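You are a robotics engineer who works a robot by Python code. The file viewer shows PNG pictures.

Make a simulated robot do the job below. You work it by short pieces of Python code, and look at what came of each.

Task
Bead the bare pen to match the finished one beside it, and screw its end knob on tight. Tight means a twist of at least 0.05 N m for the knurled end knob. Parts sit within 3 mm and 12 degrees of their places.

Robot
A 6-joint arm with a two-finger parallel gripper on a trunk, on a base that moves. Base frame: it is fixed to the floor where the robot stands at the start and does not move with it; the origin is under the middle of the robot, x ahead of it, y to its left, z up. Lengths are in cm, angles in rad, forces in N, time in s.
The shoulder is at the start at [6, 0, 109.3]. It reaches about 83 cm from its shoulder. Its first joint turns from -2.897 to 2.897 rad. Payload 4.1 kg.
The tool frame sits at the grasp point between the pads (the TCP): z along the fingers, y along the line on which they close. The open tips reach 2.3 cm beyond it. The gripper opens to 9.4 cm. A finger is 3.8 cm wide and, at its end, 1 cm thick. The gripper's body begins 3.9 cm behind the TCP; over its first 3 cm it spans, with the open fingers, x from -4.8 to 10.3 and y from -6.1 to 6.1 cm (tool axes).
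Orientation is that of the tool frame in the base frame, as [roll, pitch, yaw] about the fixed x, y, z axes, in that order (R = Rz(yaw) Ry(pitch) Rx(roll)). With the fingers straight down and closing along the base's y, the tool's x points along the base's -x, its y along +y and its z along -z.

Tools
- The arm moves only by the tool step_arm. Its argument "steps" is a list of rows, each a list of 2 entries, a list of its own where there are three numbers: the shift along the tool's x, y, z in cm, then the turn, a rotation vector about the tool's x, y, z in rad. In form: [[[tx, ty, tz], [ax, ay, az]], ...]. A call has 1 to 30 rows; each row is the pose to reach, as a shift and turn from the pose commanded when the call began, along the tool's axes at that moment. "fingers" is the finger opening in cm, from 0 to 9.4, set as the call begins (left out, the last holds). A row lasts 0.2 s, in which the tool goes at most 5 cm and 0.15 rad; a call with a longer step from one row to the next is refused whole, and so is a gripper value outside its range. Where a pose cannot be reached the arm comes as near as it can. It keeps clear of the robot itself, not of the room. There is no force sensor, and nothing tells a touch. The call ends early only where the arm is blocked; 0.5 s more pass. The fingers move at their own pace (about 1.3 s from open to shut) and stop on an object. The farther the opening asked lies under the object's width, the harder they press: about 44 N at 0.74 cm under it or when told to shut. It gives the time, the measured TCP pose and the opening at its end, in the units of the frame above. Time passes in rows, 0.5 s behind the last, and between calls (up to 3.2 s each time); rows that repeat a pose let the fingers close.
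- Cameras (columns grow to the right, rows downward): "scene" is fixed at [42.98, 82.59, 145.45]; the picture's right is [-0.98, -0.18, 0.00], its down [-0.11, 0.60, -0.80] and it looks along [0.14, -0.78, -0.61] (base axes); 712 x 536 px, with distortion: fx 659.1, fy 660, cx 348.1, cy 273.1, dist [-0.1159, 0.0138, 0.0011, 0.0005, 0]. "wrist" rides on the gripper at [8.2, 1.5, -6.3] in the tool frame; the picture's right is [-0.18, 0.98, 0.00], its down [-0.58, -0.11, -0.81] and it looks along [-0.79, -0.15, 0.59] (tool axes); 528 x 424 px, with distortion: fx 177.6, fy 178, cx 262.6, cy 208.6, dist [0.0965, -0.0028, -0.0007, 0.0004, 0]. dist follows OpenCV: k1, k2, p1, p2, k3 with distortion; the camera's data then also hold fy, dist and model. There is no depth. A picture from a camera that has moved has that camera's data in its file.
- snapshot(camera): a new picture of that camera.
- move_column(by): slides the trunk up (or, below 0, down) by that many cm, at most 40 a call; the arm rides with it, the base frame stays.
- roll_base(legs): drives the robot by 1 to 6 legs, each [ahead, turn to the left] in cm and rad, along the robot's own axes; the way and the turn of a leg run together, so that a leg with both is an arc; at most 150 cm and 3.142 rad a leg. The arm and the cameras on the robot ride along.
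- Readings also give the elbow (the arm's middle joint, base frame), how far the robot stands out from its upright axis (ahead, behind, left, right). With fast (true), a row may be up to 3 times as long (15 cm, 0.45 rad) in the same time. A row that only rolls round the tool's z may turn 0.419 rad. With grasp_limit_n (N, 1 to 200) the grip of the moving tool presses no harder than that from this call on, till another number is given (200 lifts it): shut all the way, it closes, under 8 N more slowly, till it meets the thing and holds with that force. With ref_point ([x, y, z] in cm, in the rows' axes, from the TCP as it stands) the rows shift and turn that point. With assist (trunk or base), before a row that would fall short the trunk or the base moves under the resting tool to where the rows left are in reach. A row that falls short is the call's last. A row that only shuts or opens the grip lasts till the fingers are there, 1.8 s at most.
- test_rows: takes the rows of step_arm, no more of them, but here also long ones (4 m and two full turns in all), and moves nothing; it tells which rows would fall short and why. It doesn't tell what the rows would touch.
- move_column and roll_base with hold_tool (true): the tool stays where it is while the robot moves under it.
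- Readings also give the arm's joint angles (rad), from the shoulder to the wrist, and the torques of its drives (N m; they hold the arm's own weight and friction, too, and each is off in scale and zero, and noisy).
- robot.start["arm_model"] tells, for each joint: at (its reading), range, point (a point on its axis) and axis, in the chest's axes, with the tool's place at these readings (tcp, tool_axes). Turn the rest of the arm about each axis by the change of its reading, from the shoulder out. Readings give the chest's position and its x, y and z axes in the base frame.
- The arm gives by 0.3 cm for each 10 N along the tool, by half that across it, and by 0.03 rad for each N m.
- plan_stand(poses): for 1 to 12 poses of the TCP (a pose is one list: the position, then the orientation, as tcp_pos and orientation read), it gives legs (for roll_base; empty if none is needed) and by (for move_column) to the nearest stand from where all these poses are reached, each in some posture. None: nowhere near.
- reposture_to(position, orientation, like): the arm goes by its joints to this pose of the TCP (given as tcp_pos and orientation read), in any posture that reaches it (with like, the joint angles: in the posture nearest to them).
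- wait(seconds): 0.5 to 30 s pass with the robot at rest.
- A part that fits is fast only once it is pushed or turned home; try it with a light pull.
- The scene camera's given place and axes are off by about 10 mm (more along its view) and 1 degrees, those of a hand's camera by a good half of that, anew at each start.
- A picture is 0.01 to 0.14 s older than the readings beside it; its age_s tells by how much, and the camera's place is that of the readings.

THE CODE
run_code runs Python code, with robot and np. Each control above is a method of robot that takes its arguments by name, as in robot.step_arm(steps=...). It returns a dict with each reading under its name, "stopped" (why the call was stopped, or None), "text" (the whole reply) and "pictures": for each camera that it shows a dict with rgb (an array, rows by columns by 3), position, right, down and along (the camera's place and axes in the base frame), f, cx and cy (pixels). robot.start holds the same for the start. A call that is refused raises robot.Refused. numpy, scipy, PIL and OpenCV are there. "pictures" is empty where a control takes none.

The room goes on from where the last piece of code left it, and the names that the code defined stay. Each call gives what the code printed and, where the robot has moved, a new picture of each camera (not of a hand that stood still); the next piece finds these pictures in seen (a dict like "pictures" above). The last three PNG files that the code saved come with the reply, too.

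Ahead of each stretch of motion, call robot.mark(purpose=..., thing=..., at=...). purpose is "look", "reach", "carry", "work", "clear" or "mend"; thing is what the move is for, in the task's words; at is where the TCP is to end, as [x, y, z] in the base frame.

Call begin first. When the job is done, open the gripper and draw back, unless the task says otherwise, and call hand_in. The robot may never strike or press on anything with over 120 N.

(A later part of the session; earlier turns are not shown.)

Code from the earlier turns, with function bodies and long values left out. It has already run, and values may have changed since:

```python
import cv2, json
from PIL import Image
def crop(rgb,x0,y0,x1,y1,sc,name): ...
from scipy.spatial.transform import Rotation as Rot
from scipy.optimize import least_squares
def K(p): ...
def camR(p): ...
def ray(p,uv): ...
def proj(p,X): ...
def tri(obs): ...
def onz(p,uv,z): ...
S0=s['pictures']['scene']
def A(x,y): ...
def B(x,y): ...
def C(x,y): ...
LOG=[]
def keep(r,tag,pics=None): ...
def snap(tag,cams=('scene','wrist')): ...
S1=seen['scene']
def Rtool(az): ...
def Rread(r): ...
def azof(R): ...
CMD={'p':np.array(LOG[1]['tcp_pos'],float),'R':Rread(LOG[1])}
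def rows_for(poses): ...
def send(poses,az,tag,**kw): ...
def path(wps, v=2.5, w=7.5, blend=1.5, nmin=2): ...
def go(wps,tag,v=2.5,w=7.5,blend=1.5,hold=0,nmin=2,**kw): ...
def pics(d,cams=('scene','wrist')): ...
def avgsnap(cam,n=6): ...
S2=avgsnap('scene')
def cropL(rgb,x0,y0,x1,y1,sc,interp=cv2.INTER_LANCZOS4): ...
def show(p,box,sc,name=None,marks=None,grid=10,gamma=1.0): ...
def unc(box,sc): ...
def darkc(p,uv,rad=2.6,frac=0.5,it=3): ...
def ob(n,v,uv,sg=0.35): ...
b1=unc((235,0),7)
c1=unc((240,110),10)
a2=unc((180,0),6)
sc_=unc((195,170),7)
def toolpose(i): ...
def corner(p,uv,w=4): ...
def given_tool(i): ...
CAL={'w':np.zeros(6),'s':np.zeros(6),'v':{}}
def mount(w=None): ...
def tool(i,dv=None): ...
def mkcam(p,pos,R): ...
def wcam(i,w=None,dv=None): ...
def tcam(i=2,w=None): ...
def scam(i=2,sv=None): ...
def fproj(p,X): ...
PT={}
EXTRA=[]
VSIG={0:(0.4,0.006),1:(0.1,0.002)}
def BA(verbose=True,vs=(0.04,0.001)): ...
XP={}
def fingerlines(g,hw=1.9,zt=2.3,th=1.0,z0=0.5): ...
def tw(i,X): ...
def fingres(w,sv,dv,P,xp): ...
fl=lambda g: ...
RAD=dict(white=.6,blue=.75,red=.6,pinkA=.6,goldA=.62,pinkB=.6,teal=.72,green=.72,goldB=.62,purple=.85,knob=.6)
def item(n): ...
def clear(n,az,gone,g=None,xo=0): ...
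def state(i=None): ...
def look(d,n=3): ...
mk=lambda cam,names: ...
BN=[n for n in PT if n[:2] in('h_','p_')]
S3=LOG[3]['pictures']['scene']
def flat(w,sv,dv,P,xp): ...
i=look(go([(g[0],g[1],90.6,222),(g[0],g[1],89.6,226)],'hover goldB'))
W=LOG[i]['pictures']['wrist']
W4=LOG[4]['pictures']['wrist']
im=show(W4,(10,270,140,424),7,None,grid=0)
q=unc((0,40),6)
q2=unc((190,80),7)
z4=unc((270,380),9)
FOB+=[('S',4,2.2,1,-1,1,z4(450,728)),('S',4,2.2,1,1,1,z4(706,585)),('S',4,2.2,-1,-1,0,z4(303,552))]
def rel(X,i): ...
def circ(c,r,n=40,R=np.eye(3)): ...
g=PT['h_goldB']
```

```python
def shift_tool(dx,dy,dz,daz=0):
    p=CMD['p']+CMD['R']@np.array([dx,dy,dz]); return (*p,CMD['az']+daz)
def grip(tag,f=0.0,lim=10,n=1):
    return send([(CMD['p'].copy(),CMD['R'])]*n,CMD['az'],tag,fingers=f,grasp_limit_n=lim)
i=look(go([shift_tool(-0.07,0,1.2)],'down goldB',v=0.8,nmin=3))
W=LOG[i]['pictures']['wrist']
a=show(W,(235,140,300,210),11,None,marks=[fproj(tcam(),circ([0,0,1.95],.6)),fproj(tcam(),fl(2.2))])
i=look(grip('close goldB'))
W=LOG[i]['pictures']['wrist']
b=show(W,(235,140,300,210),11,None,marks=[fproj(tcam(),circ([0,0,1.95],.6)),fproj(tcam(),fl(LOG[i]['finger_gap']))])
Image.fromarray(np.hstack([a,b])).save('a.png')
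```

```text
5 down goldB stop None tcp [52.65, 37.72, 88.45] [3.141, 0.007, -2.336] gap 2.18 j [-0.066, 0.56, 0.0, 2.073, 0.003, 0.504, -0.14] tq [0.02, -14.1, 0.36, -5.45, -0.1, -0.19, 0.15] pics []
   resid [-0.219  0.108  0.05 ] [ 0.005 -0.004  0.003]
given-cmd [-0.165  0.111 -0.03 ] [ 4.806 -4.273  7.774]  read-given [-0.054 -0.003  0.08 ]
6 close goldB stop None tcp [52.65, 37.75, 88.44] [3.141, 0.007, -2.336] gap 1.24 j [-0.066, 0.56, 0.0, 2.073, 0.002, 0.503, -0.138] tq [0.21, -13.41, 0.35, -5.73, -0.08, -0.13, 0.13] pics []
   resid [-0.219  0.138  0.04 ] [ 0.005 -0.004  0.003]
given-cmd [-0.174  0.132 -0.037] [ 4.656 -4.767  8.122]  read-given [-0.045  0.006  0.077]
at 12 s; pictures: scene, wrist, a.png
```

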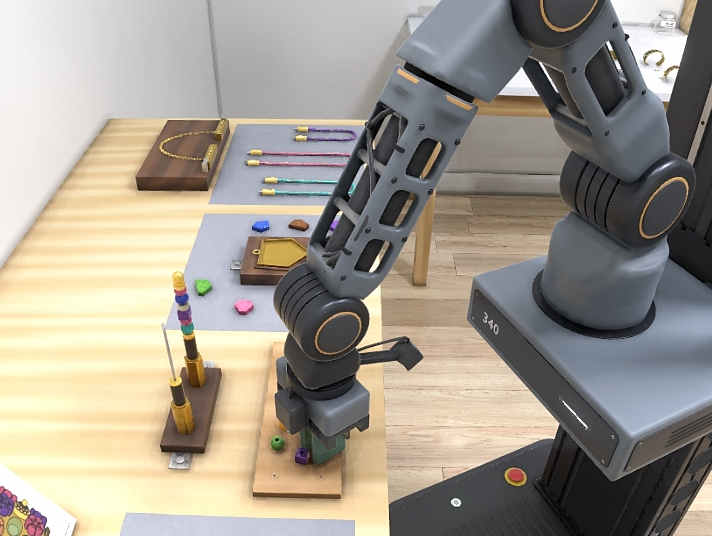

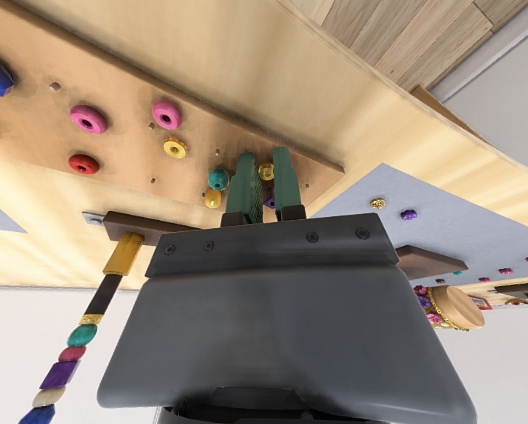

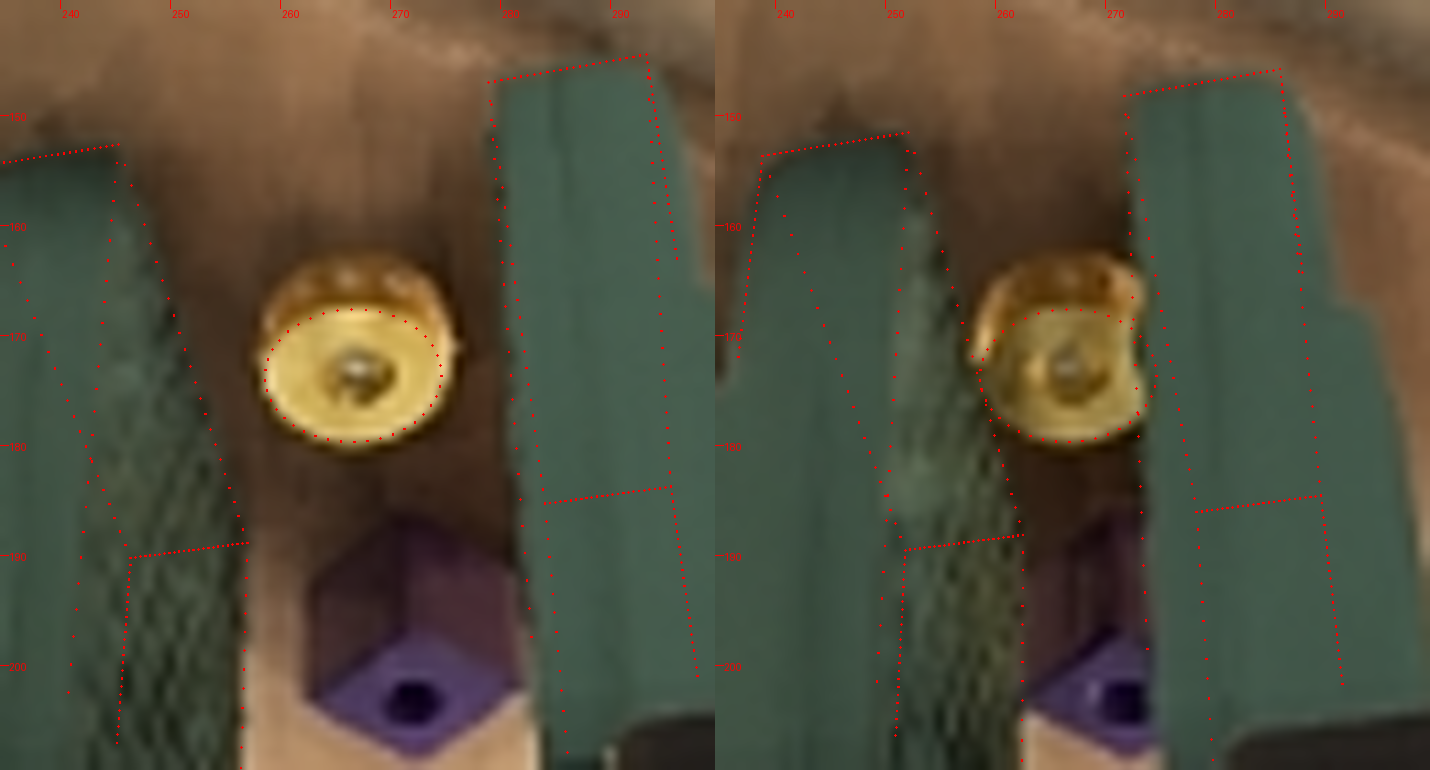

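```python
rod,e=tri([(scam(),unc((158,318),13)(948-884,72)),(wcam(1),c1(712,822))]); print(rod,e,PT['collar'])
ROD=np.array([*( (rod[:2]+PT['collar'][:2])/2),rod[2]])
AZT=300.5
robot.mark(purpose='carry',thing='first gold spacer bead',at=[ROD[0],ROD[1],99.0])
p=CMD['p']
i=look(go([(p[0],p[1],91.2,226),(62.5,38.0,104.2,283),(66.2,38.1,106.0,297),(ROD[0],ROD[1],105.4,AZT)],'over rod goldB',v=2.4))
def rodline(z0=None): return np.array([[ROD[0],ROD[1],z] for z in np.linspace(z0 or PT['collar'][2],ROD[2],30)])
W=LOG[i]['pictures']['wrist'];S=LOG[i]['pictures']['scene']
show(W,(225,70,315,200),9,'a.png',marks=[fproj(tcam(),circ([0,0,1.95],.6)),fproj(wcam(i),rodline())])
show(S,(135,285,195,365),14,'b.png',marks=[fproj(scam(),tw(i,circ([0,0,1.95],.6))),fproj(scam(),rodline())])
```

```text
[ 68.709  38.204 102.21 ] [0.05, 0.05] [68.728 38.162 94.001]
7 over rod goldB stop None tcp [68.57, 38.25, 105.42] [-3.139, -0.003, -1.037] gap 1.24 j [0.108, 0.593, 0.0, 1.382, -0.003, 1.162, -1.606] tq [0.09, -17.07, 0.29, -8.35, -0.21, -0.24, 0.15] pics []
   resid [-0.149  0.067  0.02 ] [-0.001 -0.004  0.001]
given-cmd [-0.429  0.183  0.06 ] [-0.417 -4.874  4.234]  read-given [ 0.281 -0.116 -0.04 ]
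at 16 s; pictures: scene, wrist, a.png, b.png
```

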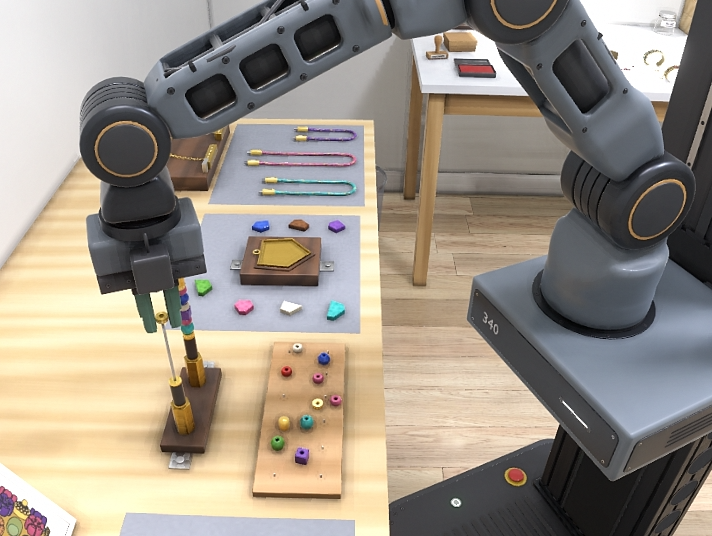

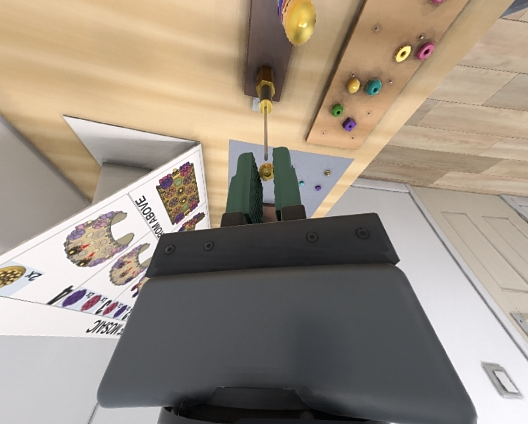

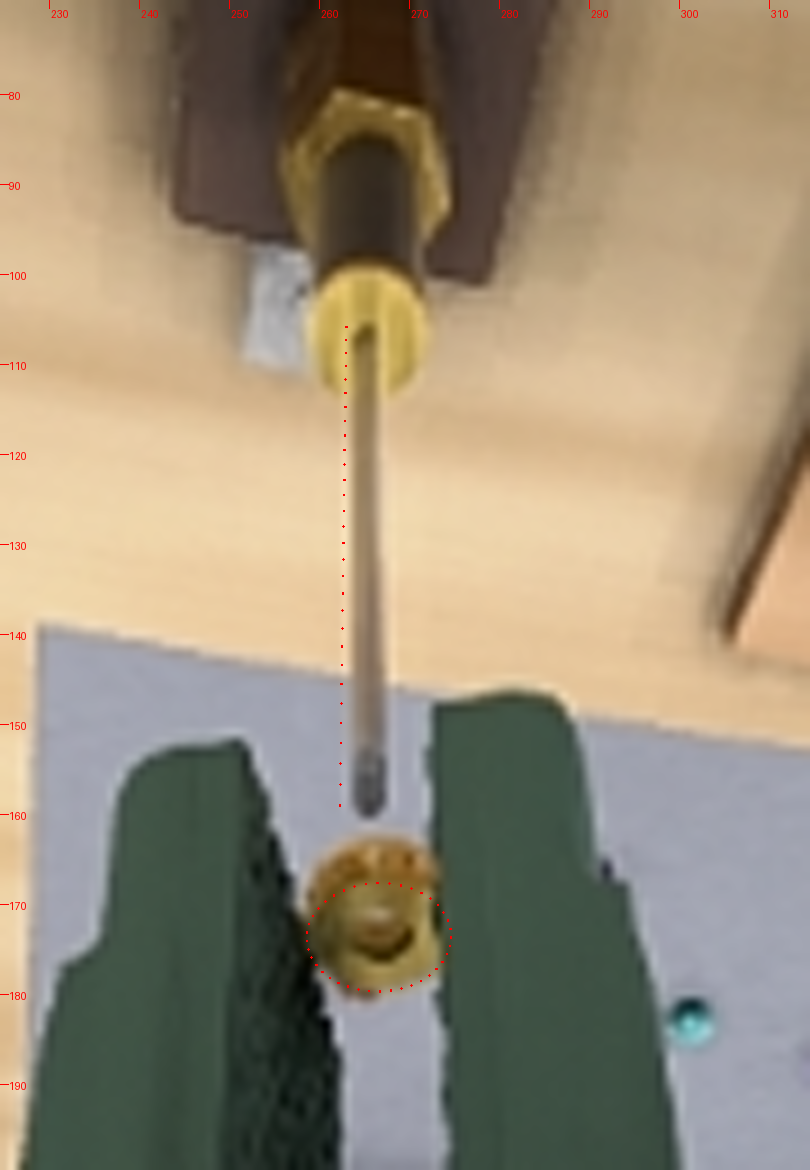

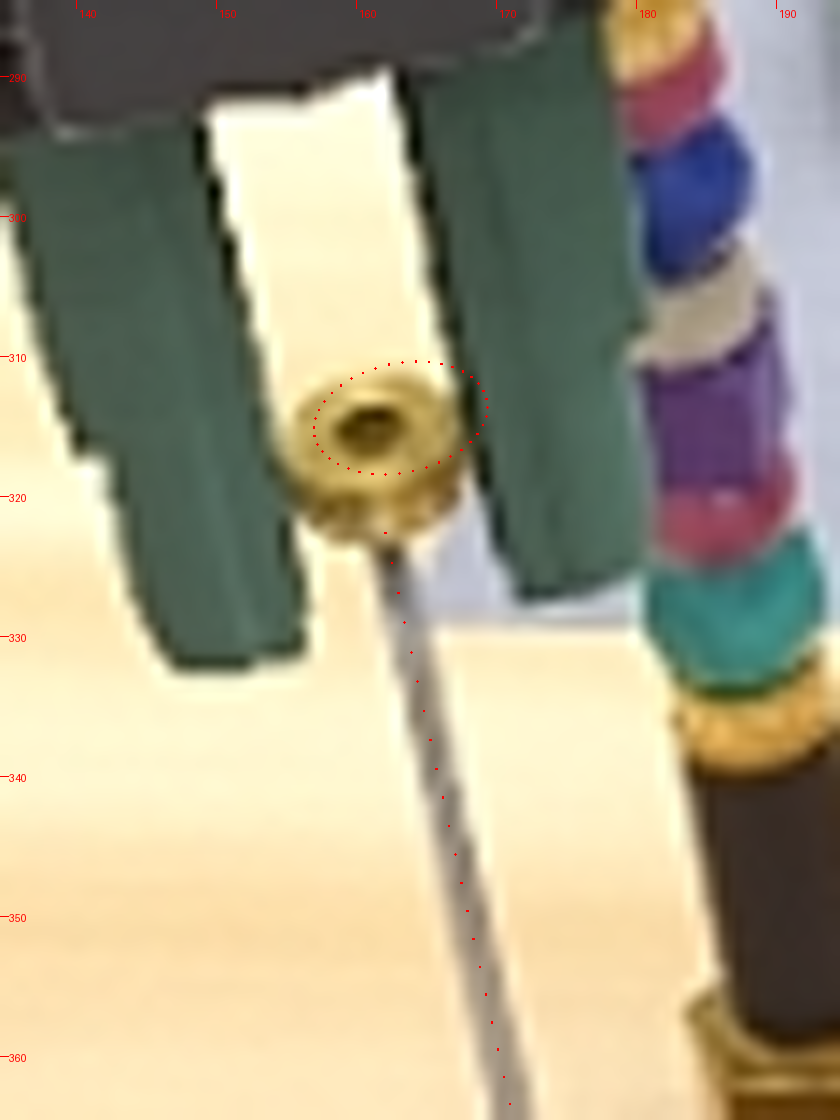

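```python
W7=LOG[7]['pictures']['wrist'];S7=LOG[7]['pictures']['scene']
show(W7,(215,0,455,175),6,'a.png',marks=mk(wcam(7),list(PT)))
a=show(W7,(250,145,282,185),22,None);b=show(S0,(152,312,176,352),22,None)
Image.fromarray(np.hstack([a,b])).save('b.png')
```

```text
at 16 s; pictures: a.png, b.png
```

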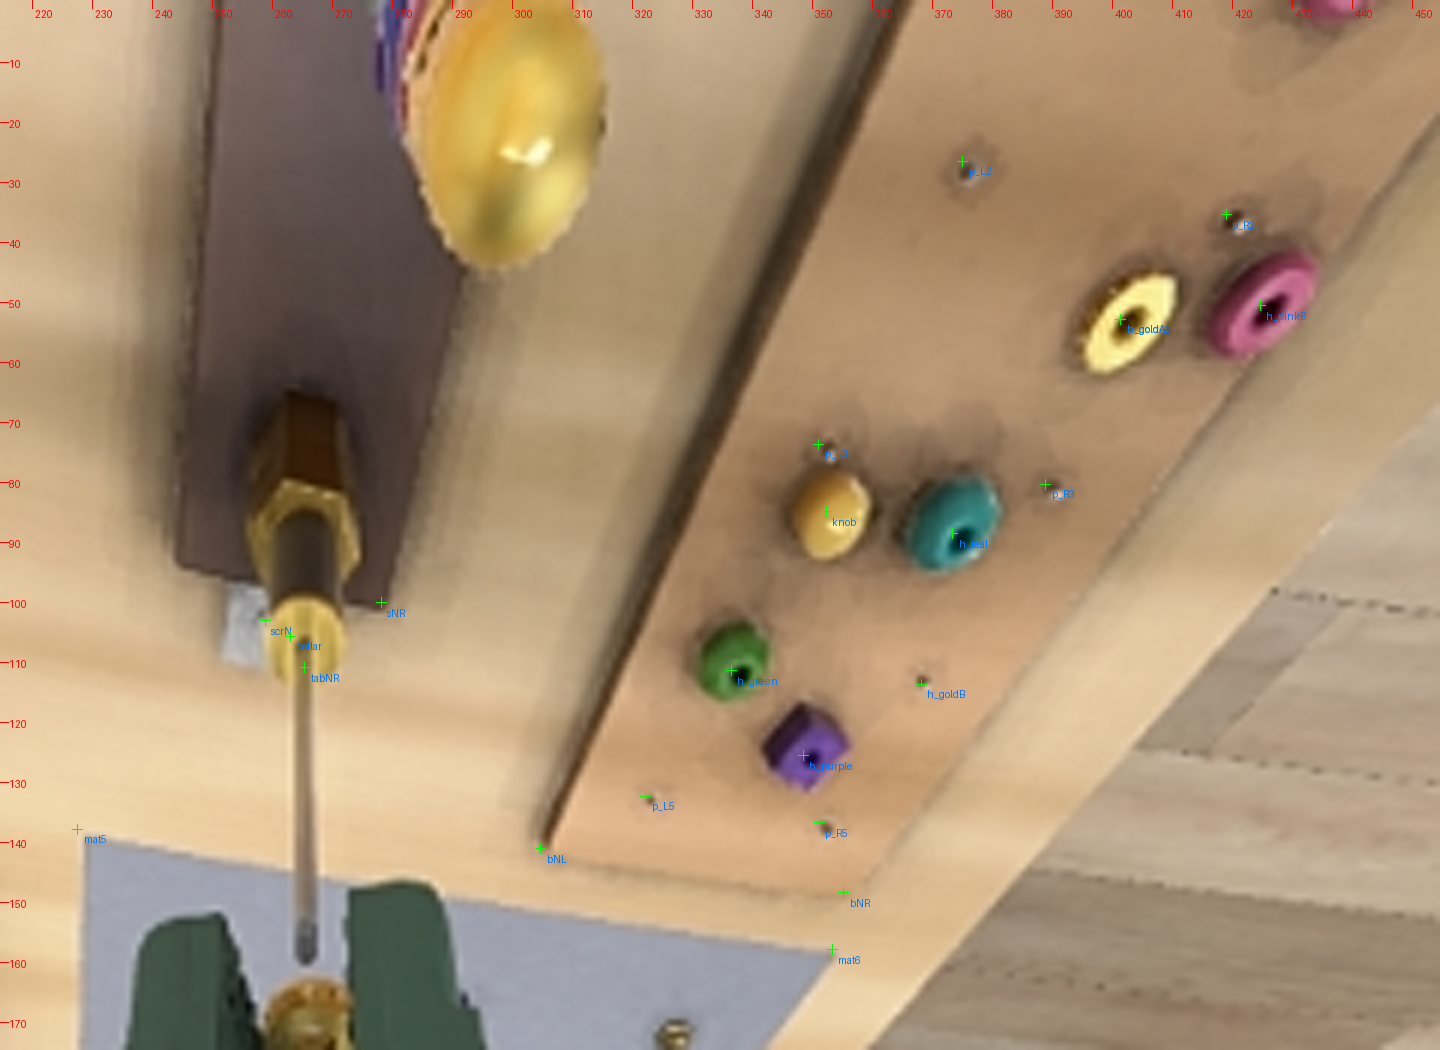

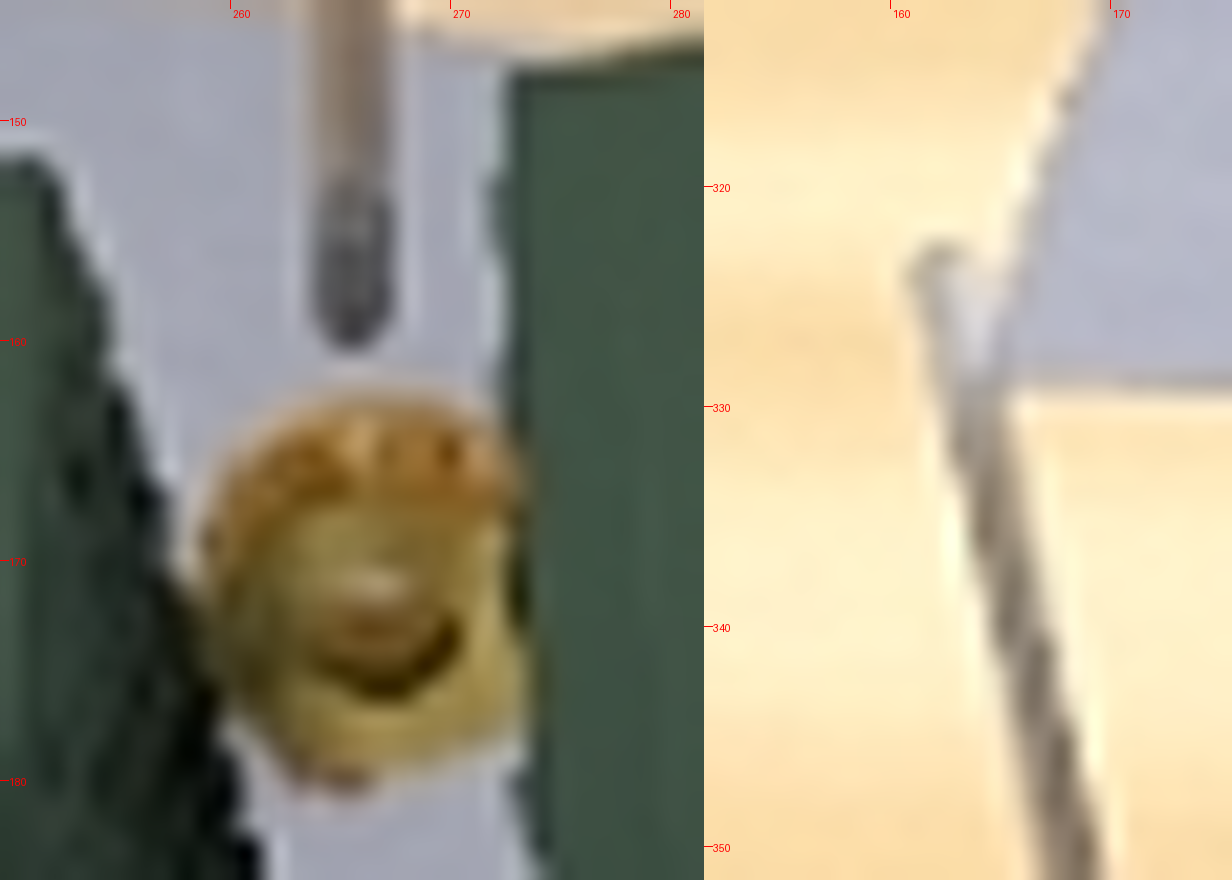

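```python
q=unc((215,0),6);q2=unc((225,70),9);q3=unc((135,285),14)
for n,uv,sg in [('p_L2',q(968,173),.7),('p_R2',q(1235,221),.6),('h_goldA2',q(1130,323),.4),('h_pinkB',q(1269,309),.4),('p_L3',q(828,452),.5),('p_R3',q(1055,491),.6),('h_teal',q(961,540),.4),('h_green',q(740,675),.4),('h_purple',q(812,759),.4),('p_L5',q(652,800),.4),('p_R5',q(826,828),.4),('bNL',q(549,853),.7),('collar',q2(367,332),.3),('sNR',q2(489,287),.5),('sNL',q2(173,218),.5)]: ob(n,7,uv,sg)
ob('mat5',7,corner(W7,q(86,837)),.4);ob('mat6',7,corner(W7,q(838,953)),.4)
ob('tip',7,(265.5,158.7),.25);ob('tip','S',(162.4,323.9),.25);ob('tip',1,c1(712,822),.8)
ob('b7',7,(266.8,173.3),.25);ob('b7','S',q3(372,425),.25)
def upright(w,sv,dv,P,xp):
    t,R=tool(7,dv[7]); b=(P['b7']-t)@R
    return np.r_[(P['tip'][:2]-P['collar'][:2])/0.1,(b-[0,0,1.95])/[.1,.03,.1]]
def readprior(w,sv,dv,P,xp):
    r=[]
    for v in dv:
        if v<2: continue
        t,R=tool(v,dv[v]); r+=[(t-LOG[v]['tcp_pos'])/0.12,Rot.from_matrix(R@Rread(LOG[v]).T).as_rotvec()/0.002]
    return np.concatenate(r)
EXTRA[:]=[fingres,flat,upright,readprior]
BA(False,vs=(0.15,0.002)); PT['h_goldA']=PT['h_goldA2']
for v in (2,3,4,7):
    t,R=tool(v);c=LOG[v]['cmd'];print(v,'true-cmd',t-c[0],Rot.from_matrix(R@c[1].T).as_rotvec()*1000,'true-read',t-LOG[v]['tcp_pos'],Rot.from_matrix(R@Rread(LOG[v]).T).as_rotvec()*1000)
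print('tip',PT['tip'],'collar',PT['collar'],'bead',PT['b7']);print('tool: tip',rel(PT['tip'],7),'collar',rel(PT['collar'],7),'bead',rel(PT['b7'],7))
```

```text
[228.9 139.1] [228.718 138.715]
[354.2 158.4] [354.244 158.483]
cost 48.01096573259697 n 278
w [ 0.904  0.011 -1.661] [ 3.399 -5.096  4.736] sd [0.05  0.039 0.05 ] [1.517 2.053 3.323]
s [-0.641  0.069 -0.14 ] [-2.989  9.916 -3.341] sd [0.23  0.198 0.215]
{'hw': 1.845, 'th': 0.935, 'dg': 0.095, 'zpeg': 86.094, 'zmat': 84.878, 'zb': 85.861}
S rms 0.17  []
0 rms 0.21 (array([0.013, 0.045, 0.05 ]), array([ 0.069, -1.087, -0.288])) []
1 rms 0.29 (array([ 0.022, -0.106, -0.08 ]), array([-0.463, -0.624, -0.289])) [('scrN', [-1.1, 0.6])]
2 rms 0.20 (array([-0.018, -0.005, -0.002]), array([-0.082,  0.469,  0.273])) []
3 rms 0.23 (array([-0.087,  0.102,  0.036]), array([ 1.509,  0.019, -0.809])) []
4 rms 0.20 (array([-0.073, -0.15 ,  0.111]), array([-1.115, -0.497,  0.028])) []
7 rms 0.19 (array([ 0.182, -0.037, -0.036]), array([-0.798,  0.778, -1.596])) []
2 true-cmd [-0.186  0.142 -0.014] [-1.863  0.06   8.737] true-read [-0.036 -0.008  0.036] [0.565 0.96  0.209]
3 true-cmd [-0.03   0.091  0.013] [1.493 2.609 1.891] true-read [ 0.075 -0.02  -0.107] [-0.636 -1.133  0.86 ]
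4 true-cmd [-0.109 -0.009 -0.01 ] [ 2.728 -2.395  8.669] true-read [0.062 0.063 0.04 ] [ 0.154 -0.747 -0.074]
7 true-cmd [-0.247  0.146  0.024] [-1.217 -4.094  2.64 ] true-read [-0.098  0.079  0.004] [ 0.047 -0.336  1.166]
tip [ 68.65   38.127 102.049] collar [68.658 38.099 94.005] bead [ 68.475  38.321 103.416]
tool: tip [ 0.254 -0.04   3.376] collar [ 0.257 -0.009 11.42 ] bead [0.002 0.008 2.008]
at 16 s; pictures: none, as the robot has not moved
```

```python
TIP=PT['tip'].copy();COL=PT['collar'].copy();ROD=TIP.copy()
def ell(c,r): return circ(c,r,28)
def rodview(i,bead,r=.6,name='a.png'):
    W=LOG[i]['pictures']['wrist'];S=LOG[i]['pictures']['scene']
    t,R=tool(i)
    ax=np.array([[bead[0],bead[1],z] for z in np.linspace(bead[2],11,30)])
    a=show(W,(245,100,290,195),11,None,marks=[fproj(tcam(),ell(bead,r)),fproj(tcam(),ax)])
    b=show(S,(143,295,188,390),11,None,marks=[fproj(scam(),rodline())])
    Image.fromarray(np.hstack([a,b])).save(name)
i=look(go([shift_tool(0.25,-0.045,0.25),shift_tool(0.25,-0.045,0.6)],'align goldB',v=0.4,nmin=3))
rodview(i,[0,0.008,2.0])
```

```text
8 align goldB stop None tcp [68.63, 38.12, 104.79] [-3.137, -0.003, -1.039] gap 1.24 j [0.113, 0.599, 0.0, 1.391, -0.005, 1.147, -1.609] tq [-0.21, -16.33, 0.29, -8.75, -0.16, -0.24, 0.16] pics []
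   resid [-0.254  0.13  -0.01 ] [-0.    -0.005 -0.001]
given-cmd [-0.357  0.108  0.102] [ 0.523 -6.678  2.081]  read-given [ 0.102  0.022 -0.112]
at 17 s; pictures: scene, wrist, a.png
```

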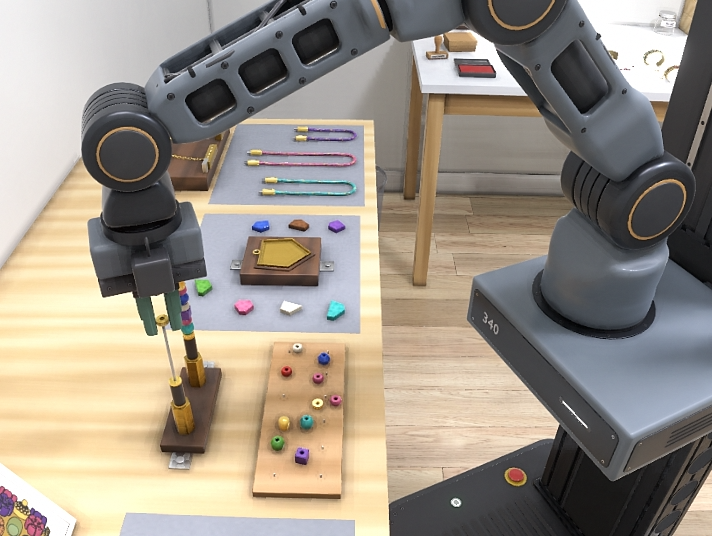

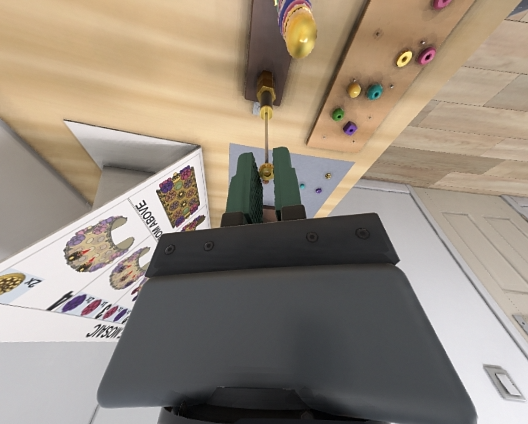

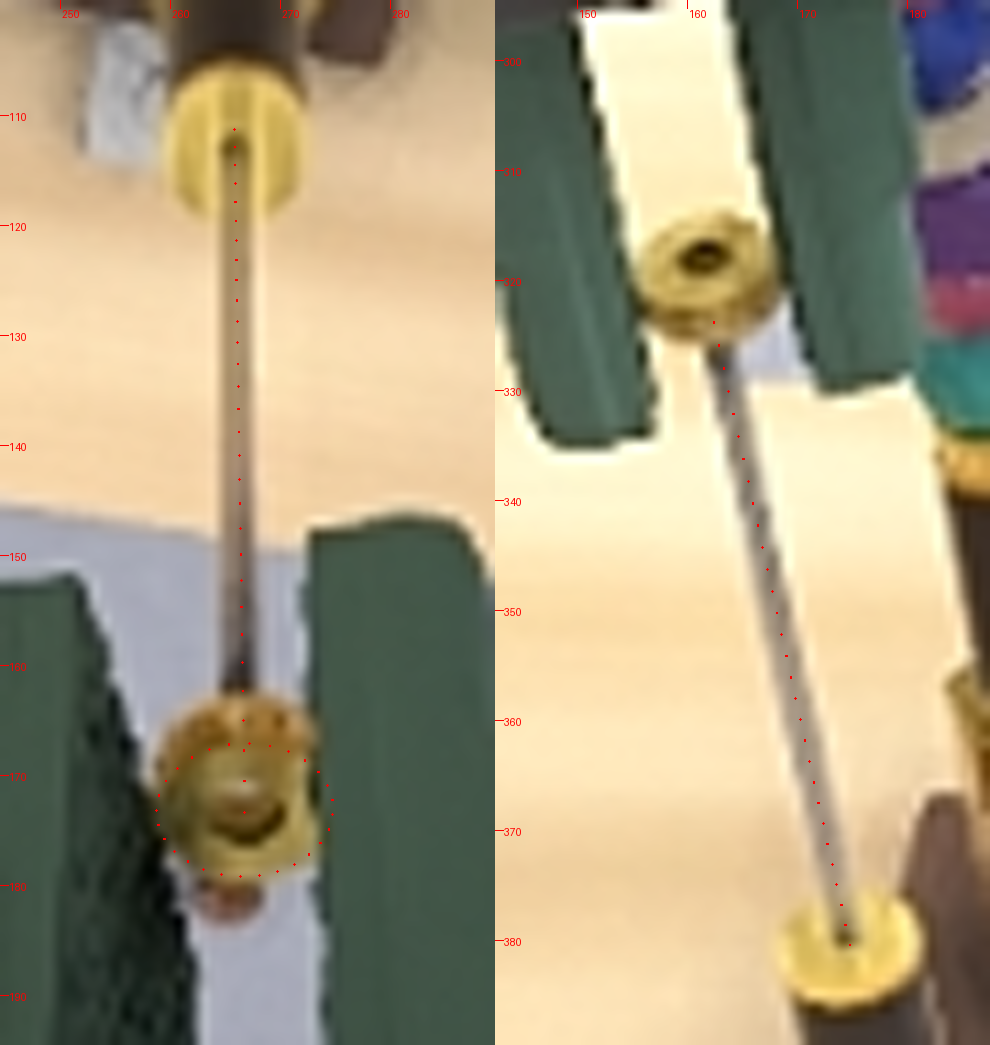

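```python
def gray(p):
    im=p['rgb'].astype(np.float32); return np.log(im.mean(axis=2)+20)
def rays(p,uv):
    uv=np.asarray(uv,float).reshape(-1,1,2)
    n=cv2.undistortPointsIter(uv,K(p),np.array(p['dist'],float),None,None,(3,40,1e-9))[:,0]
    return np.c_[n,np.ones(len(n))]@np.array([p['right'],p['down'],p['along']])
def match(cn,cr,X,Xr=None,hw=6,sr=5,nrm=(0,0,1),T=None):
    # where X shows in camera cn, from the patch round it in reference camera cr (T maps new-world points to reference-world points)
    u0=fproj(cn,X);H,Wd=cn['rgb'].shape[:2]
    if not(hw+sr<u0[0]<Wd-hw-sr and hw+sr<u0[1]<H-hw-sr): return None
    st=0.25;g=np.arange(-hw,hw+1e-6,st);U,V=np.meshgrid(g+u0[0],g+u0[1])
    d=rays(cn,np.c_[U.ravel(),V.ravel()]);n=np.array(nrm,float)
    P=cn['position']+d*(((X-cn['position'])@n)/(d@n))[:,None]
    if T: P=T(P)
    ur=fproj(cr,P).astype(np.float32).reshape(*U.shape,2)
    tp=cv2.remap(gray(cr),ur[...,0],ur[...,1],cv2.INTER_CUBIC)
    g2=np.arange(-hw-sr,hw+sr+1e-6,st);U,V=np.meshgrid(g2+u0[0],g2+u0[1])
    im=cv2.remap(gray(cn),U.astype(np.float32),V.astype(np.float32),cv2.INTER_CUBIC)
    c=cv2.matchTemplate(im,tp,cv2.TM_CCOEFF_NORMED);y,x=np.unravel_index(c.argmax(),c.shape)
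    if x in(0,c.shape[1]-1) or y in(0,c.shape[0]-1): return None
    pk=lambda a,b,e:0.5*(a-e)/(a-2*b+e)
    return u0+np.array([x+pk(*c[y,x-1:x+2]),y+pk(*c[y-1:y+2,x])])*st-sr,float(c.max())
GONE={'h_goldB'}
REFS=[7]
def setread(i):
    t,R=given_tool(i);CAL['v'][i]=np.r_[(np.array(LOG[i]['tcp_pos'])-t)*.65,Rot.from_matrix(Rread(LOG[i])@R.T).as_rotvec()*.5]
def solve(i,bw=None,bs=None,b0=(0,0,2.0),ref=7,names=None,sgb=(.3,.04,.3),verbose=True,grip=True):
    setread(i);dv0=CAL['v'][i].copy();b=np.array(b0,float)
    names=names or [n for n in ['collar','mat5','mat6','sNR','sNL','bNL','h_green','h_purple','h_teal','h_pinkB','h_goldA2','p_L2','p_R2','p_R5','p_L5','p_R3'] if n not in GONE]
    GP=[np.array(q,float) for q in([-4.8,1.3,-4.6],[-4.8,-1.3,-4.6],[-2.5,4.3,-3.9],[-2.5,-4.3,-3.9])] if grip else []
    for it in range(2):
        o=[]
        for n in names:
            m=match(wcam(i),wcam(ref),PT[n],sr=5 if it==0 else 2)
            if m and m[1]>0.85: o.append((n,m[0]))
        def f(x):
            dv=x[:6];c=wcam(i,None,dv);t,R=tool(i,dv);r=[(dv[:3]-dv0[:3])/.12,(dv[3:]-dv0[3:])/.0015,(x[6:]-b0)/np.array(sgb)]
            r+=[(fproj(c,PT[n])-uv)/.2 for n,uv in o]
            if bw is not None: r.append((fproj(tcam(),x[6:])-bw)/.3)
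            if bs is not None: r.append((fproj(scam(),t+R@x[6:])-bs)/.3)
            return np.concatenate(r)
        res=least_squares(f,np.r_[CAL['v'][i],b],loss='soft_l1',f_scale=1.5);CAL['v'][i]=res.x[:6];b=res.x[6:]
    sd=np.sqrt(np.diag(np.linalg.inv(res.jac.T@res.jac)))
    t,R=tool(i);c=LOG[i]['cmd']
    if verbose:
        print('feat',[(n,np.round(fproj(wcam(i),PT[n])-uv,1).tolist()) for n,uv in o])
        print('pose',t,'true-cmd',t-c[0],Rot.from_matrix(R@c[1].T).as_rotvec()*1000,'sd',sd[:3],'cost',round(res.cost,1))
        print('bead',b,'sd',sd[6:],'tip',rel(TIP,i),'-> shift',(rel(TIP,i)-b)[:2])
    return b
ra=unc((245,100),11);rb=lambda x,y:unc((143,295),11)(x-495,y)
b=solve(8,bw=(266.8,173.3),bs=rb(705,259),b0=(0,0.008,2.0))
```

```text
feat [('collar', [-0.1, 0.0]), ('mat5', [0.1, -0.0]), ('mat6', [-0.0, -0.1]), ('sNR', [0.1, -0.0]), ('sNL', [0.0, -0.2]), ('bNL', [-0.0, -0.1]), ('h_green', [-0.0, 0.0]), ('h_purple', [-0.0, 0.0]), ('h_teal', [0.0, 0.0]), ('h_pinkB', [0.0, -0.1]), ('h_goldA2', [0.1, -0.0]), ('p_L2', [-0.3, 0.1]), ('p_R2', [0.1, 0.1]), ('p_R5', [0.0, 0.4]), ('p_L5', [0.1, -0.0]), ('p_R3', [0.0, -0.0])]
pose [ 68.63   38.074 104.832] true-cmd [-0.254  0.084  0.032] [-0.555 -4.835  1.153] sd [0.021 0.024 0.026] cost 4.5
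bead [-0.03   0.005  2.045] sd [0.032 0.018 0.032] tip [-0.043 -0.033  2.782] -> shift [-0.013 -0.038]
at 17 s; pictures: none, as the robot has not moved
```

```python
i=look(go([shift_tool(-0.01,-0.035,0.2),shift_tool(-0.01,-0.035,1.4)],'thread goldB',v=0.5,nmin=3))
rodview(i,b)
```

```text
9 thread goldB stop None tcp [68.6, 38.15, 103.51] [-3.137, -0.005, -1.039] gap 1.24 j [0.112, 0.616, 0.0, 1.408, -0.005, 1.114, -1.607] tq [0.06, -16.18, 0.32, -8.73, -0.15, -0.19, 0.12] pics []
   resid [-0.309  0.133  0.11 ] [-0.002 -0.006 -0.001]
given-cmd [-0.437  0.195 -0.001] [ 0.76  -5.115  1.498]  read-given [ 0.128 -0.062  0.111]
at 18 s; pictures: scene, wrist, a.png
```

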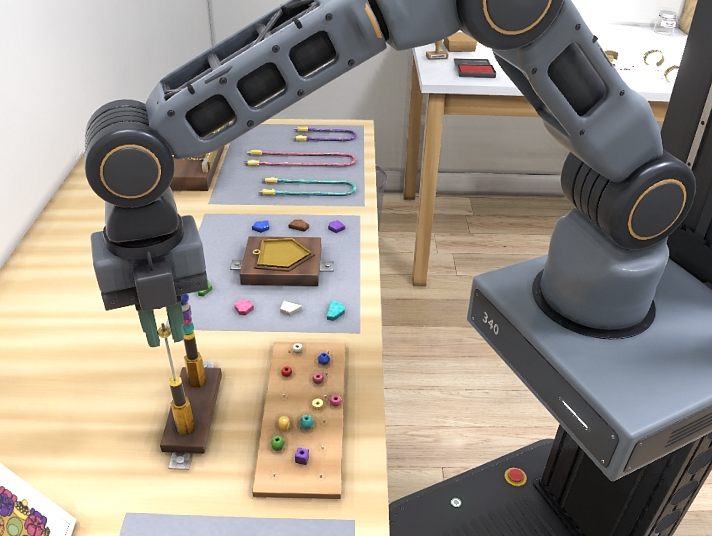

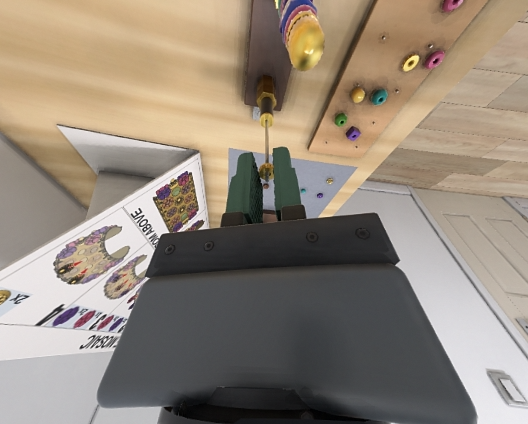

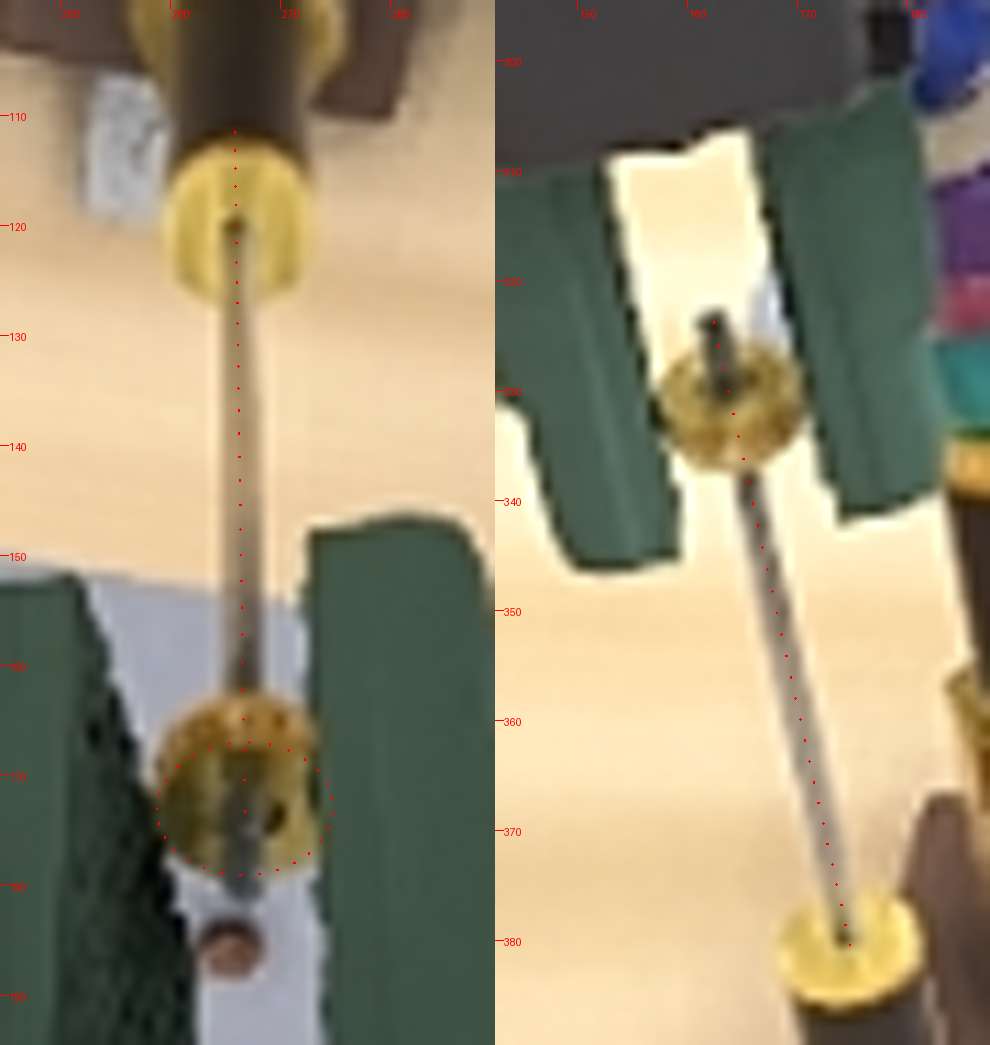

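```python
c_=tri([(mkcam(S1,rel(scam()['position'],1),tool(1)[1].T@camR(scam())),(230+830/5,352/5)),(mkcam(S2,rel(scam()['position'],2),tool(2)[1].T@camR(scam())),sc_(928,280)),(mkcam(S3,rel(scam()['position'],3),tool(3)[1].T@camR(scam())),(367,363))]);print('housing low corner',c_)
FT=tri([(scam(),unc((167,264),13)(585-442,150)),(wcam(1),c1(343,770)),(wcam(7),unc((215,0),6)(505,160))]);print('finished knob',FT,rel(FT[0],8))
PT['knob'],e=tri([(scam(),B(265,560)),(wcam(1),b1(627,590)),(wcam(2),a2(932,128)),(wcam(3),unc((150,60),5)(866,393)),(wcam(7),unc((215,0),6)(832,514))]);print(PT['knob'],e)
PT['p_R4']=np.r_[PT['h_goldB'][:2],86.1]
RAD['goldA']=RAD['goldB']=.64
for xo in(0,.4): print(xo,[(az,clear('teal',az,['goldB'],g=2.1,xo=xo)) for az in range(180,230,5)])
```

```text
housing low corner (array([ 9.469,  2.026, -6.279]), [0.1, 0.2, 0.15])
finished knob (array([ 69.798,  31.082, 102.659]), [0.02, 0.04, 0.05]) [6.608 2.559 2.182]
[57.719 35.497 86.606] [0.01, 0.06, 0.02, 0.04, 0.04]
0 [(180, (-0.1, 'p_R3')), (185, (-0.1, 'p_R3')), (190, (-0.06, 'p_R3')), (195, (0.08, 'p_R3')), (200, (0.15, 'knob')), (205, (0.04, 'goldA')), (210, (-0.09, 'goldA')), (215, (-0.1, 'goldA')), (220, (-0.19, 'knob')), (225, (-0.3, 'knob'))]
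0.4 [(180, (-0.39, 'knob')), (185, (-0.25, 'knob')), (190, (-0.05, 'knob')), (195, (0.04, 'knob')), (200, (-0.16, 'knob')), (205, (-0.33, 'knob')), (210, (-0.42, 'knob')), (215, (-0.5, 'knob')), (220, (-0.59, 'knob')), (225, (-0.6, 'knob'))]
at 18 s; pictures: none, as the robot has not moved
```

```python
def lower_release(tag,thing,zlow,gap,daz=0,zup=105.2,dxy=(0,0)):
    p=CMD['p'].copy()
    look(go([(p[0]+dxy[0],p[1]+dxy[1],zlow,CMD['az']+daz)],'lower '+tag,v=1.5,nmin=3))
    robot.mark(purpose='clear',thing=thing,at=[p[0],p[1],zup])
    send([(CMD['p'].copy(),CMD['R'])],CMD['az'],'open '+tag,fingers=gap)
    return look(go([(CMD['p'][0],CMD['p'][1],zup,CMD['az'])],'rise '+tag,v=2.5,nmin=3))
def penview(i,name='a.png'):
    W=LOG[i]['pictures']['wrist'];S=LOG[i]['pictures']['scene']
    a=show(W,(240,90,295,185),11,None);b=show(S,(148,300,203,395),11,None)
    Image.fromarray(np.hstack([a,b])).save(name)
i=lower_release('goldB','first gold spacer bead',98.8,2.1)
penview(i)
j=i-2; a=show(LOG[j]['pictures']['wrist'],(235,135,300,230),10,'b.png')
```

```text
10 lower goldB stop None tcp [68.79, 38.25, 98.77] [-3.137, -0.003, -1.039] gap 1.24 j [0.113, 0.681, 0.0, 1.447, -0.005, 1.009, -1.607] tq [-0.12, -17.06, 0.2, -8.38, -0.16, -0.09, 0.16] pics []
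   resid [-0.119  0.233 -0.03 ] [-0.    -0.005 -0.001]
given-cmd [-0.185  0.185 -0.036] [ 0.317 -5.568  0.341]  read-given [0.066 0.048 0.006]
11 open goldB stop None tcp [68.78, 38.26, 98.77] [-3.137, -0.005, -1.039] gap 2.05 j [0.113, 0.682, 0.0, 1.447, -0.005, 1.011, -1.607] tq [0.17, -17.12, 0.26, -8.16, -0.15, -0.15, 0.12] pics []
   resid [-0.129  0.243 -0.03 ] [-0.002 -0.006 -0.001]
12 rise goldB stop None tcp [68.84, 38.1, 105.31] [-3.137, -0.005, -1.039] gap 2.05 j [0.113, 0.599, 0.0, 1.381, -0.005, 1.157, -1.609] tq [-0.22, -17.09, 0.48, -8.77, -0.14, -0.08, 0.19] pics []
   resid [-0.069  0.083  0.11 ] [-0.002 -0.006 -0.001]
given-cmd [-0.307  0.185  0.086] [ 0.426 -5.295  4.187]  read-given [ 0.238 -0.102  0.024]
at 22 s; pictures: scene, wrist, a.png, b.png
```

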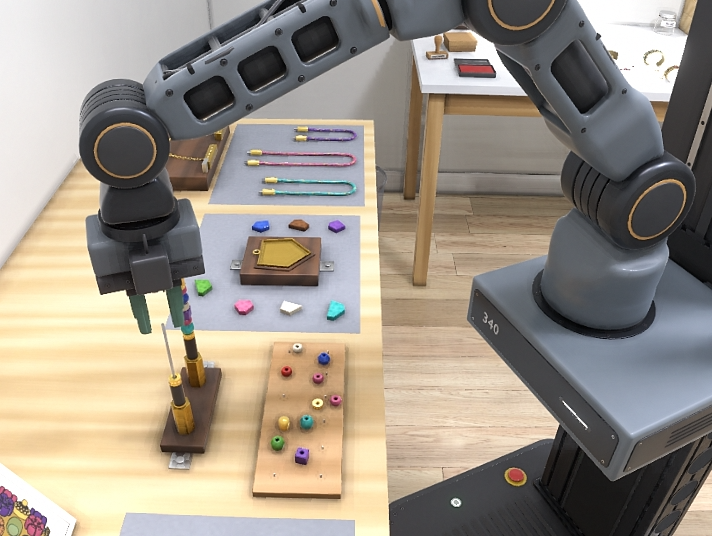

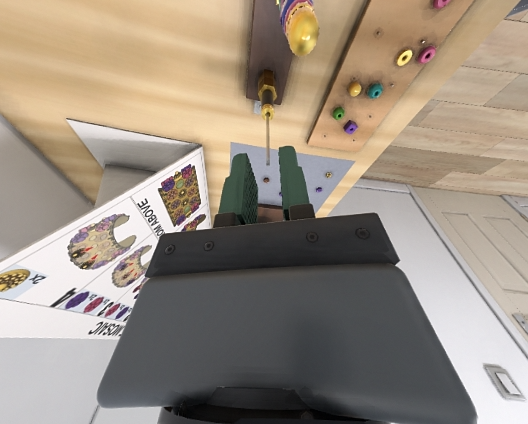

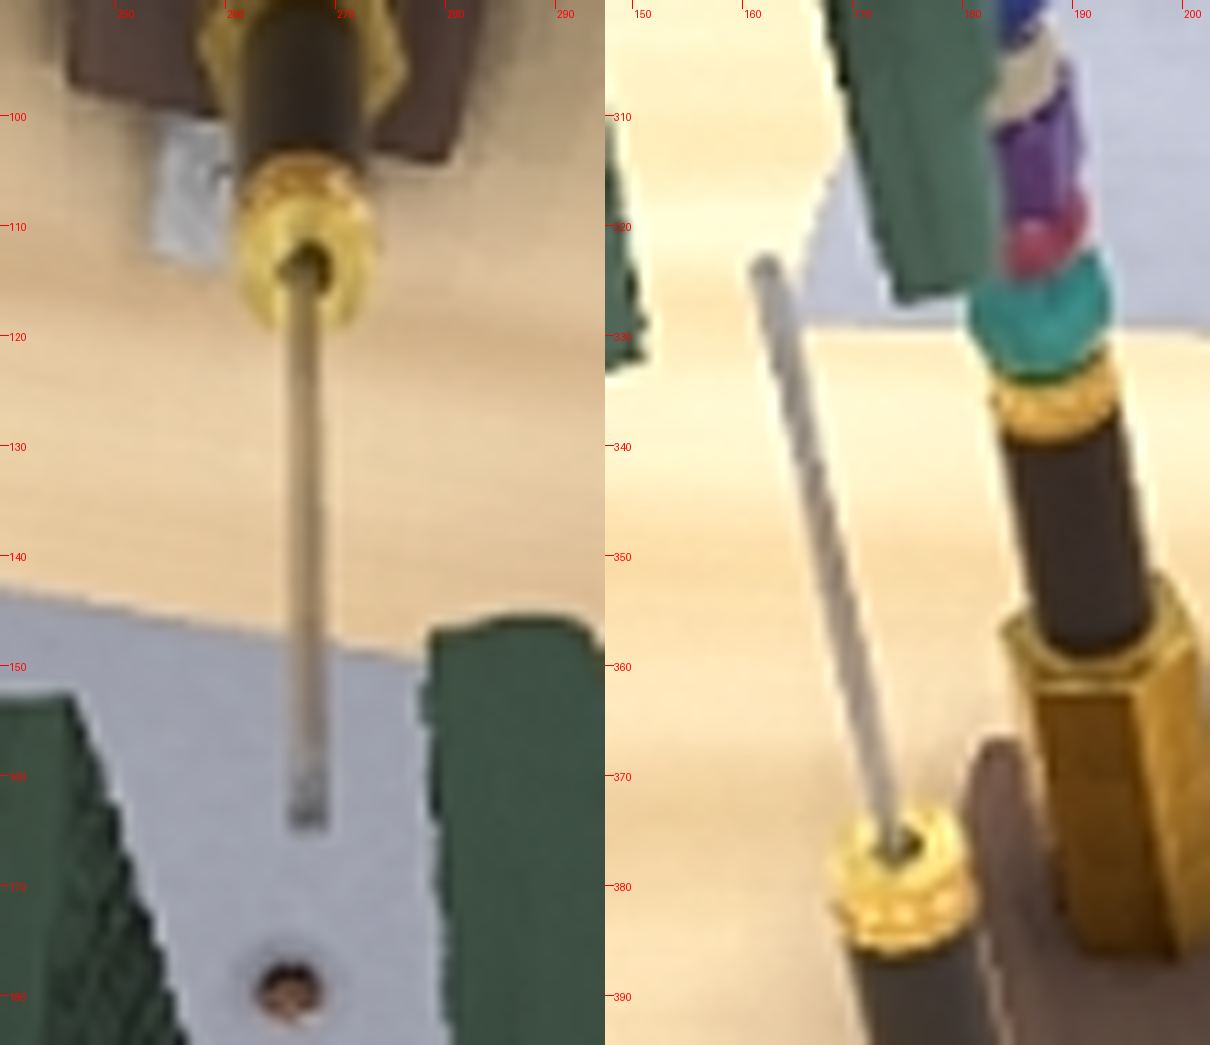

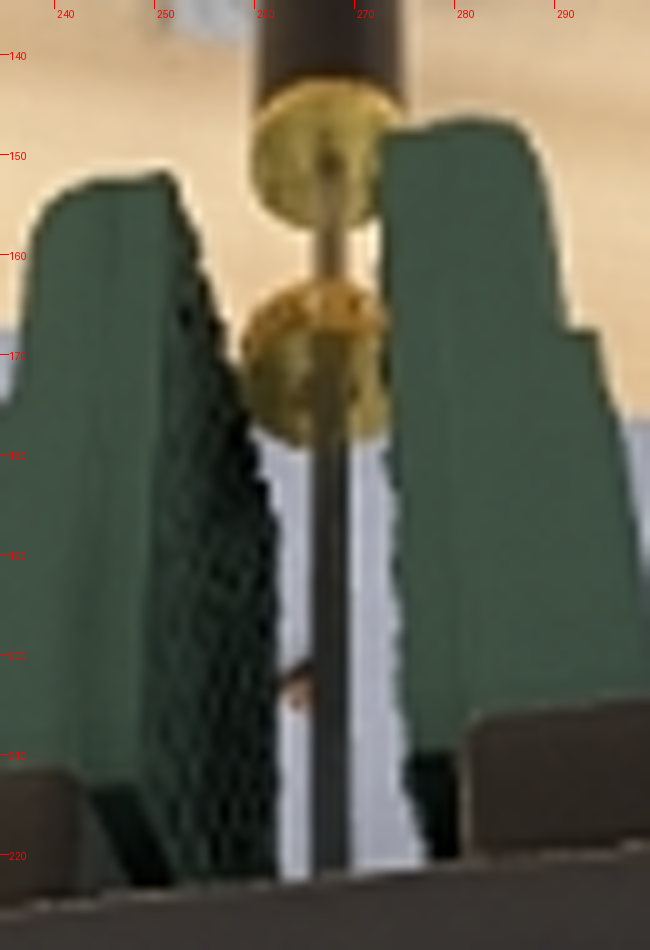

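```python
OFF=np.array([-0.12,0.08,0.0])
def approach(n,az,thing,zh,zg,gap=None,xo=0):
    g=item(n)[:2]-OFF[:2]-Rtool(az)[:2,0]*xo
    robot.mark(purpose='reach',thing=thing,at=[g[0],g[1],zg])
    p=CMD['p'];a0=CMD['az'];f=lambda s:(*(p[:2]+(g-p[:2])*s),)
    kw={} if gap is None else dict(fingers=gap)
    return look(go([(*f(.3),p[2]-.3,a0+(az-a0)*.25),(*f(1),zh+3.0,az+(a0-az)*.04),(*f(1),zh,az)],'hover '+n,v=2.6,w=8.0,**kw))
def boardview(i,n,r,gap,name='a.png',box=(205,115,330,225),sc=9):
    W=LOG[i]['pictures']['wrist'];c=wcam(i)
    show(W,box,sc,name,marks=mk(c,[k for k in PT if (k[:2] in('h_','p_') or k=='knob') and k not in GONE])+[fproj(tcam(),fl(gap)),fproj(c,ell(item(n),r))])
def bsolve(i,refs=(3,4)):
    ref=min(refs,key=lambda v:abs(azof(tool(v)[1])-CMD['az'])+3*np.linalg.norm(tool(v)[0]-CMD['p']))
    names=[]
    setread(i)
    for n in PT:
        if n in GONE or not(n[:2] in('h_','p_') or n in('mat6','mat1','bNR','bNL','scrN','scrF','sFR','sNR','mat3','tabNR')) or n in('h_goldA','p_R4'): continue
        ok=True
        for v in(i,ref):
            X=rel(PT[n],v);u=fproj(tcam(),X)
            if (X-tcam()['position'])@tcam()['along']<2 or (135<u[1] and 208<u[0]<318) or (u[1]>205 and 140<u[0]<410): ok=False
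        if ok: names.append(n)
    print('ref',ref);solve(i,ref=ref,names=names)
i=approach('teal',199,'teal bead',89.9,88.65)
bsolve(i);print('teal in tool',rel(PT['h_teal'],i));boardview(i,'teal',.27,2.05)
```

```text
13 hover teal stop None tcp [55.09, 34.79, 89.9] [-3.14, 0.004, -2.807] gap 2.05 j [0.024, 0.529, 0.0, 2.061, -0.005, 0.548, 0.248] tq [0.08, -12.98, 0.45, -5.76, -0.04, -0.2, 0.08] pics []
   resid [-0.243 -0.016  0.   ] [-0.    -0.004  0.003]
given-cmd [-0.238  0.012 -0.028] [ 0.185 -4.122  5.184]  read-given [-0.004 -0.028  0.028]
ref 4
feat [('h_red', [0.1, 0.1]), ('h_pinkA', [-0.0, -0.1]), ('h_pinkB', [0.0, 0.1]), ('p_R1', [0.0, -0.0]), ('bNR', [-0.1, 0.3]), ('mat6', [0.0, -0.2])]
pose [55.171 34.831 89.917] true-cmd [-0.162  0.025  0.017] [ 0.098 -3.861  5.964] sd [0.009 0.01  0.01 ] cost 2.9
bead [0. 0. 2.] sd [0.3  0.04 0.3 ] tip [-13.854  -1.368 -12.08 ] -> shift [-13.854  -1.368]
teal in tool [-0.048  0.042  2.639]
at 25 s; pictures: scene, wrist, a.png
```

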